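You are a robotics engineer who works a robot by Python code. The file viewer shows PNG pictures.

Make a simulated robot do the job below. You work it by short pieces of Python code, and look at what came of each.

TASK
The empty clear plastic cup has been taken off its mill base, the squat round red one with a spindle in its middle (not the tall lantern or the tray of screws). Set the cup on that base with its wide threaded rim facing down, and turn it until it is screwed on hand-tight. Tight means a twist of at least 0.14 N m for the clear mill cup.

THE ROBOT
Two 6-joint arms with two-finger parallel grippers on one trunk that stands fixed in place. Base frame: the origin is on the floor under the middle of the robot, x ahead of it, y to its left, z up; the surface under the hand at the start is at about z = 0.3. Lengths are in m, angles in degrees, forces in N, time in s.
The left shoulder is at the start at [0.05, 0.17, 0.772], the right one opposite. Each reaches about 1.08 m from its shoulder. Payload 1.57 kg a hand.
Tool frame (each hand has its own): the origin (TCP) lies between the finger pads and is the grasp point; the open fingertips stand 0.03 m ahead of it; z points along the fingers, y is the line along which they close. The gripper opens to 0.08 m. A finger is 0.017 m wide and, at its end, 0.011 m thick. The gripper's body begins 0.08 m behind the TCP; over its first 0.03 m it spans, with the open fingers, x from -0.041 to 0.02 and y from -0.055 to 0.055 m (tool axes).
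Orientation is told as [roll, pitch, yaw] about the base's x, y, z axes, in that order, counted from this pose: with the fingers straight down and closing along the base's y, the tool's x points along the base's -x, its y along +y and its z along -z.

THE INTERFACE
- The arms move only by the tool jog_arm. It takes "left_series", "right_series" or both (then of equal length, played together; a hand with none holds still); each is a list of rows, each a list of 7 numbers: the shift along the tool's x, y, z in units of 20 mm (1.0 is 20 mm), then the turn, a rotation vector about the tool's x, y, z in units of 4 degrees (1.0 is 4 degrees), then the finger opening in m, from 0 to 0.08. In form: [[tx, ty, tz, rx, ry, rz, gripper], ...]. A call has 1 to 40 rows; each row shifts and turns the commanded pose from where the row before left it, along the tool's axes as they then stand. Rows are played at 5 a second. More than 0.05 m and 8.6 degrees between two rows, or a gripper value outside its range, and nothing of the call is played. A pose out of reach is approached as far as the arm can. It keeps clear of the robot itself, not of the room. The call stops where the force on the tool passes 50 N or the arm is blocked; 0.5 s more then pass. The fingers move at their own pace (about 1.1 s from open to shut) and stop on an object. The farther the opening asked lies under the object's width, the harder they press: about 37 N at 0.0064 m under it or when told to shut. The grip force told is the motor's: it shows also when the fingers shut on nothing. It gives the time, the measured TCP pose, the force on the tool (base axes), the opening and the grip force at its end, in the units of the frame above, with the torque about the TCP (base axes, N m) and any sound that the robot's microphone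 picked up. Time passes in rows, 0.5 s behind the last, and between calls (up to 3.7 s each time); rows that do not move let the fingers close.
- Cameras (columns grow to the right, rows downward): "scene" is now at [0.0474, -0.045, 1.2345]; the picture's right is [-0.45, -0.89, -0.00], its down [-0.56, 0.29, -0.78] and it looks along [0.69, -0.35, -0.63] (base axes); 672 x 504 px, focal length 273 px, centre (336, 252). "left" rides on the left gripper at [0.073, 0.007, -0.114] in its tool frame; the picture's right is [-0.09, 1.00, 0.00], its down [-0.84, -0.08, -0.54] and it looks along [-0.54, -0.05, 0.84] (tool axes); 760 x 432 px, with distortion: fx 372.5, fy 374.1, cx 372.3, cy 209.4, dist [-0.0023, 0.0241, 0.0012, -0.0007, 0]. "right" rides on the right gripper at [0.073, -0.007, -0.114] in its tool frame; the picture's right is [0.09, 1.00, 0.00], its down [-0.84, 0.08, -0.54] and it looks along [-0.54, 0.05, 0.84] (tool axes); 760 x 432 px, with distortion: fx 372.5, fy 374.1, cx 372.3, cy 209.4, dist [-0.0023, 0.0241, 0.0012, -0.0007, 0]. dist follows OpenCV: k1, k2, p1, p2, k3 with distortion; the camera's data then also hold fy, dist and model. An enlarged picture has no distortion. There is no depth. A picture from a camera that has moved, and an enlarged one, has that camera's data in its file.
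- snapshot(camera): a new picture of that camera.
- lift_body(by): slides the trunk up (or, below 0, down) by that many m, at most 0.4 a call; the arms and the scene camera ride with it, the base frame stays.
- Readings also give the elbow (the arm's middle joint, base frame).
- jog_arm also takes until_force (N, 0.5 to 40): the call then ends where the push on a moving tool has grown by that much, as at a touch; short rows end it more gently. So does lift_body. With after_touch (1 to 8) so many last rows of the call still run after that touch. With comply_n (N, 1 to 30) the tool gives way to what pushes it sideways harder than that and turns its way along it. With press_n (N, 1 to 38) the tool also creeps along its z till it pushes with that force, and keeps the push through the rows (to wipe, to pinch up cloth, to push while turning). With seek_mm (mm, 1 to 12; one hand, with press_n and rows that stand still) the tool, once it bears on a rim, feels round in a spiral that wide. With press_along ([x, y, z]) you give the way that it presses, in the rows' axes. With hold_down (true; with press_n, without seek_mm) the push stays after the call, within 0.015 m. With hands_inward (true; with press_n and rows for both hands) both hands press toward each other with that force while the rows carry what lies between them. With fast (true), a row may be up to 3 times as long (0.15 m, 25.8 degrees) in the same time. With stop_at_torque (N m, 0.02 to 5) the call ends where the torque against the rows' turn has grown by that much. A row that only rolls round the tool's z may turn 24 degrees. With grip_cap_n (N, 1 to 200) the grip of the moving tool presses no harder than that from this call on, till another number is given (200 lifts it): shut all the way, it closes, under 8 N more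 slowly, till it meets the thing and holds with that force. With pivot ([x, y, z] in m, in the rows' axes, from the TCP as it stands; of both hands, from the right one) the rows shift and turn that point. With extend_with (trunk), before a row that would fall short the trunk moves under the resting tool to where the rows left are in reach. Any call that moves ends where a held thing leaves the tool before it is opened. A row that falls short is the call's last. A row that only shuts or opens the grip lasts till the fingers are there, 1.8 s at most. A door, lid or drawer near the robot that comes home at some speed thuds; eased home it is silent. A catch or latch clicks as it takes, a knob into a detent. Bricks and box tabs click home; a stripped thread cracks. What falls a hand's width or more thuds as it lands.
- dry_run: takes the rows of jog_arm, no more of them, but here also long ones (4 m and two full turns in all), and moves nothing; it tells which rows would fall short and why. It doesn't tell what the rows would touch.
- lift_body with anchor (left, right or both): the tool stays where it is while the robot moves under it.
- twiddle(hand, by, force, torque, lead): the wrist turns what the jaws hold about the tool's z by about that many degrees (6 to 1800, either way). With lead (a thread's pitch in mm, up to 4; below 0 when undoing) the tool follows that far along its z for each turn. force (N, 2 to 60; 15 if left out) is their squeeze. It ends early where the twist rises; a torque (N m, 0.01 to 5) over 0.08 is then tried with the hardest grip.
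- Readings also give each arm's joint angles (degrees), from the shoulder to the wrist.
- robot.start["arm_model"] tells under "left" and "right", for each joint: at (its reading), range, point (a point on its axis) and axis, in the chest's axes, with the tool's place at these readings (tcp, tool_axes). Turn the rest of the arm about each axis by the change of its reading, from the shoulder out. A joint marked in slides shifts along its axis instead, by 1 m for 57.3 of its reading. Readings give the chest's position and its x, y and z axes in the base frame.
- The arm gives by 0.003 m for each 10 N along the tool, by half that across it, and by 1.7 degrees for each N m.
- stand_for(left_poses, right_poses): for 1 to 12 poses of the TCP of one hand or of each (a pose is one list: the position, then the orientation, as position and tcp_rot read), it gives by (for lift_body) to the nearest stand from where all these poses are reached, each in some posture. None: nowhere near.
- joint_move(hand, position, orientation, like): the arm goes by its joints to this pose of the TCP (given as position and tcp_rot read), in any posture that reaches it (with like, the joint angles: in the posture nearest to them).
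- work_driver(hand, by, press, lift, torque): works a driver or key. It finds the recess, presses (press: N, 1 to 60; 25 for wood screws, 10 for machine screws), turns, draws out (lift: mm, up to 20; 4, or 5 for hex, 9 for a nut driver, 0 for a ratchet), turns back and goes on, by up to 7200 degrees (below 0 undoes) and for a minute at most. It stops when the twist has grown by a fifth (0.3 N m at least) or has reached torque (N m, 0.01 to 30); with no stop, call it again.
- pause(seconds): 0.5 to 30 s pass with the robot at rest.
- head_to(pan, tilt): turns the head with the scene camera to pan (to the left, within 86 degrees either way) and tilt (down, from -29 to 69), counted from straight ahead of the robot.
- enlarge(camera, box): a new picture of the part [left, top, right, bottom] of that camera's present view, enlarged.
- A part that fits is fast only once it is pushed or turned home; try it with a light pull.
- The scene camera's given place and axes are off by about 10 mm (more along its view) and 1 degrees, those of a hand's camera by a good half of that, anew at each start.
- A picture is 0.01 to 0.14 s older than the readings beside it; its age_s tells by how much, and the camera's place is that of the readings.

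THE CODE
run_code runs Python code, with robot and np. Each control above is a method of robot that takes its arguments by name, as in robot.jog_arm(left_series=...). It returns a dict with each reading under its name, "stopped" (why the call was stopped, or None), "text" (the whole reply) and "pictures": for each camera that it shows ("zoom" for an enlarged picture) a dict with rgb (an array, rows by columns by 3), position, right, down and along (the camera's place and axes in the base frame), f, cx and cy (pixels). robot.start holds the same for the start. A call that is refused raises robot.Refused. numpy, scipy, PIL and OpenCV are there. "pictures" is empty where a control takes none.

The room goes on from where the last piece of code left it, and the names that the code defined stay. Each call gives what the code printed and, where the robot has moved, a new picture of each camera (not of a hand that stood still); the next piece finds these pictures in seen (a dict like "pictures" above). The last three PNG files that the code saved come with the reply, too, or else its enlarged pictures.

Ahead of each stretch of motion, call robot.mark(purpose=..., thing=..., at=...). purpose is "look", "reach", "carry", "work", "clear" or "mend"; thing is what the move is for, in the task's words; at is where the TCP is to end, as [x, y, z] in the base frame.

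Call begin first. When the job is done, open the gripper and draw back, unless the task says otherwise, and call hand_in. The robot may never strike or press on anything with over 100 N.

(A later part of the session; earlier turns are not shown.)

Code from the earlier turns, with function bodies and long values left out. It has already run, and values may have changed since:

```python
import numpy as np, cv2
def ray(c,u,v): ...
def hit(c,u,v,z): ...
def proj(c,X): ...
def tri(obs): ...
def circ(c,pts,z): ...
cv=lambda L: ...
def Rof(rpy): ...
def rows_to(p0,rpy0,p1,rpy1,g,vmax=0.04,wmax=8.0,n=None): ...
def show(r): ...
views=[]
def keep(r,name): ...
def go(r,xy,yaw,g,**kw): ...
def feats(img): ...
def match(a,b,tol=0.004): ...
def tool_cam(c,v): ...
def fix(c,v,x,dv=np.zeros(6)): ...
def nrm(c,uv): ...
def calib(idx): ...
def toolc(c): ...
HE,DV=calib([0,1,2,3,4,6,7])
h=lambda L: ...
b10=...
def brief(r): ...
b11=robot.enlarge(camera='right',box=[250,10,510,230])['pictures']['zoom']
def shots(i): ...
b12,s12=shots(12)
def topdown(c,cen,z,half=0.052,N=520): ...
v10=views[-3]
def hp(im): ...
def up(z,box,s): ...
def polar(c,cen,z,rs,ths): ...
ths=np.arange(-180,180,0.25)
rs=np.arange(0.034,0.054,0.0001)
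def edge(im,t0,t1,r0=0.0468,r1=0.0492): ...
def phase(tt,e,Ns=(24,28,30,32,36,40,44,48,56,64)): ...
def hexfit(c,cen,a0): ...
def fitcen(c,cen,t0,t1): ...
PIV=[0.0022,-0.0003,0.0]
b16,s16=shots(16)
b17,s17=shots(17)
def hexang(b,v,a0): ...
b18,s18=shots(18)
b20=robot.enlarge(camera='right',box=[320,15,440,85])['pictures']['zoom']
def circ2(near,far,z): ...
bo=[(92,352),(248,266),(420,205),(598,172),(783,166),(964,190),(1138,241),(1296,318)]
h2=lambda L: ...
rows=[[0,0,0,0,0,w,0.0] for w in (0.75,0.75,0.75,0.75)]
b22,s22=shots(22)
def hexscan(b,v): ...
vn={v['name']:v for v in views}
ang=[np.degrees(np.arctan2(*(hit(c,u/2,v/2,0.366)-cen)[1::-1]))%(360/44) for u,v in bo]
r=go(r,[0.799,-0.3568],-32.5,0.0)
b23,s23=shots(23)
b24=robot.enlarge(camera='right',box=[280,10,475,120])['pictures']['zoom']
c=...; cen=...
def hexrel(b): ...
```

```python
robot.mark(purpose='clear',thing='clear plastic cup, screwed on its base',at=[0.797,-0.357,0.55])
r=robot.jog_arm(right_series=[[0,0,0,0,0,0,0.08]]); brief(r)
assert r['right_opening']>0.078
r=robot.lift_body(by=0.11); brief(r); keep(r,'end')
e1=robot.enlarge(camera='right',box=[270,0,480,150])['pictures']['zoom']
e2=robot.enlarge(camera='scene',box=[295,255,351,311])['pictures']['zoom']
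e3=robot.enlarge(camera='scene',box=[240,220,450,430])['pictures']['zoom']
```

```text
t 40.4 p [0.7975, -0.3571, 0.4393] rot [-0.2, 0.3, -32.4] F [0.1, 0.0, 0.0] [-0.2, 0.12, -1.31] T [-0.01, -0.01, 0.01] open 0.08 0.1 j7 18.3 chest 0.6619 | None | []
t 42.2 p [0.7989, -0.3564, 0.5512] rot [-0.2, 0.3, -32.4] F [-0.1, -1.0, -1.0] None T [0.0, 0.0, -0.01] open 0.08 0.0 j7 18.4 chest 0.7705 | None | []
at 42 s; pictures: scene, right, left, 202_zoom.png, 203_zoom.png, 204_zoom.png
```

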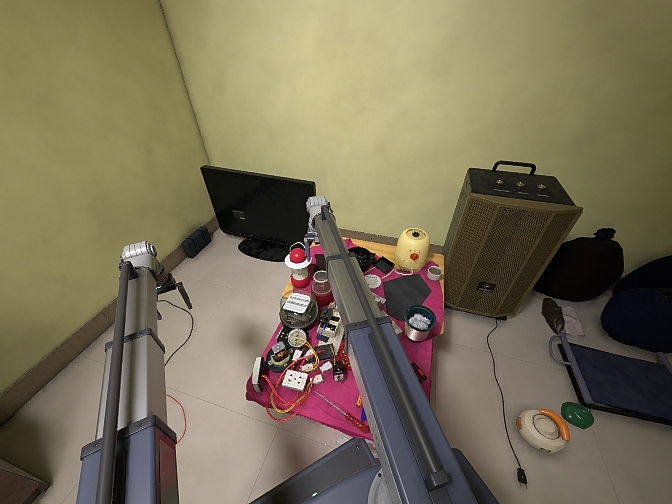

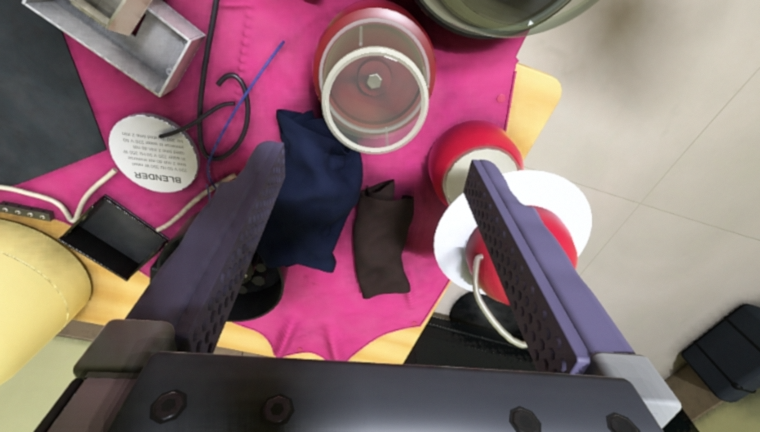

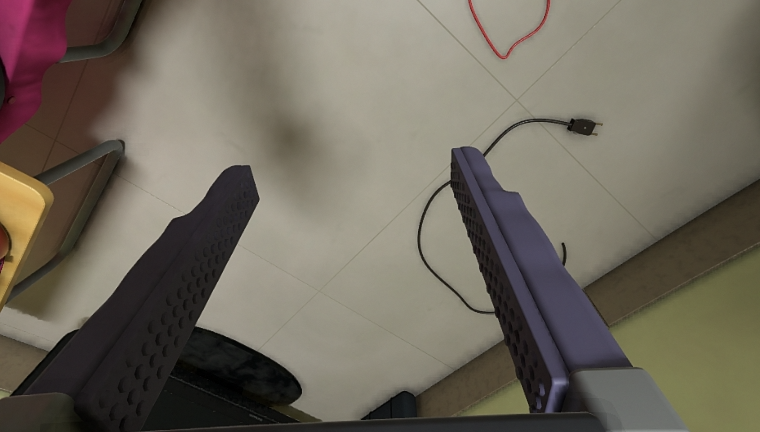

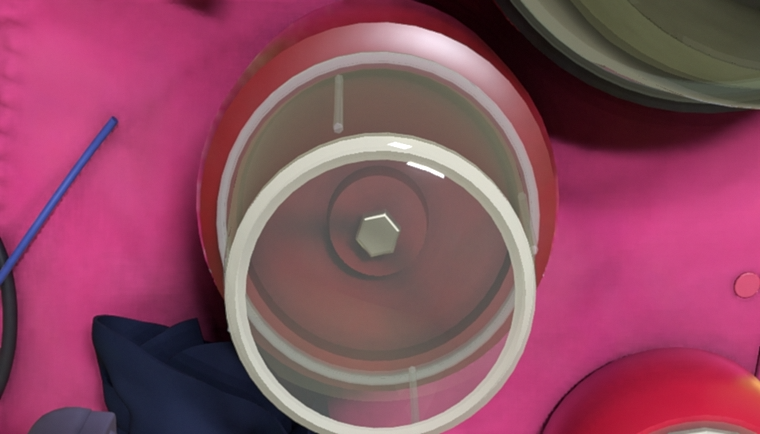

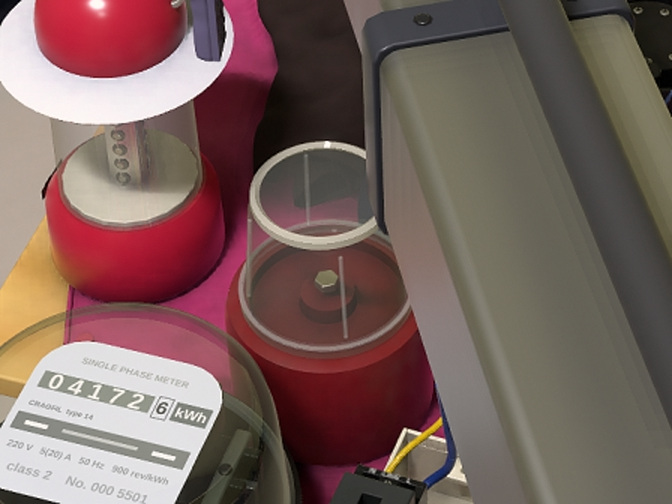

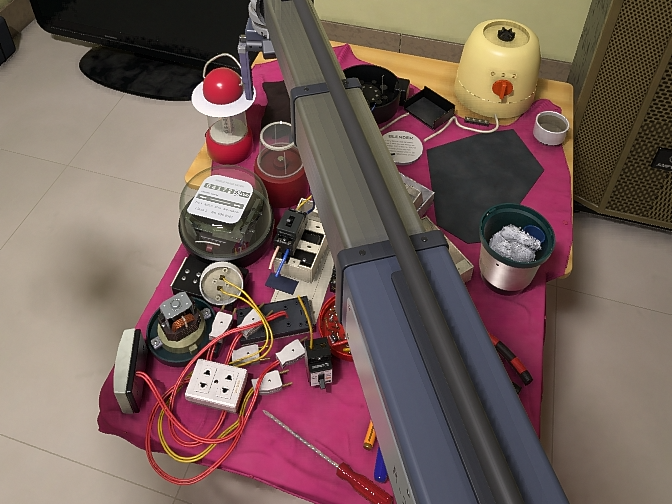

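Request:
hand_in()

```text
Handed in.
```

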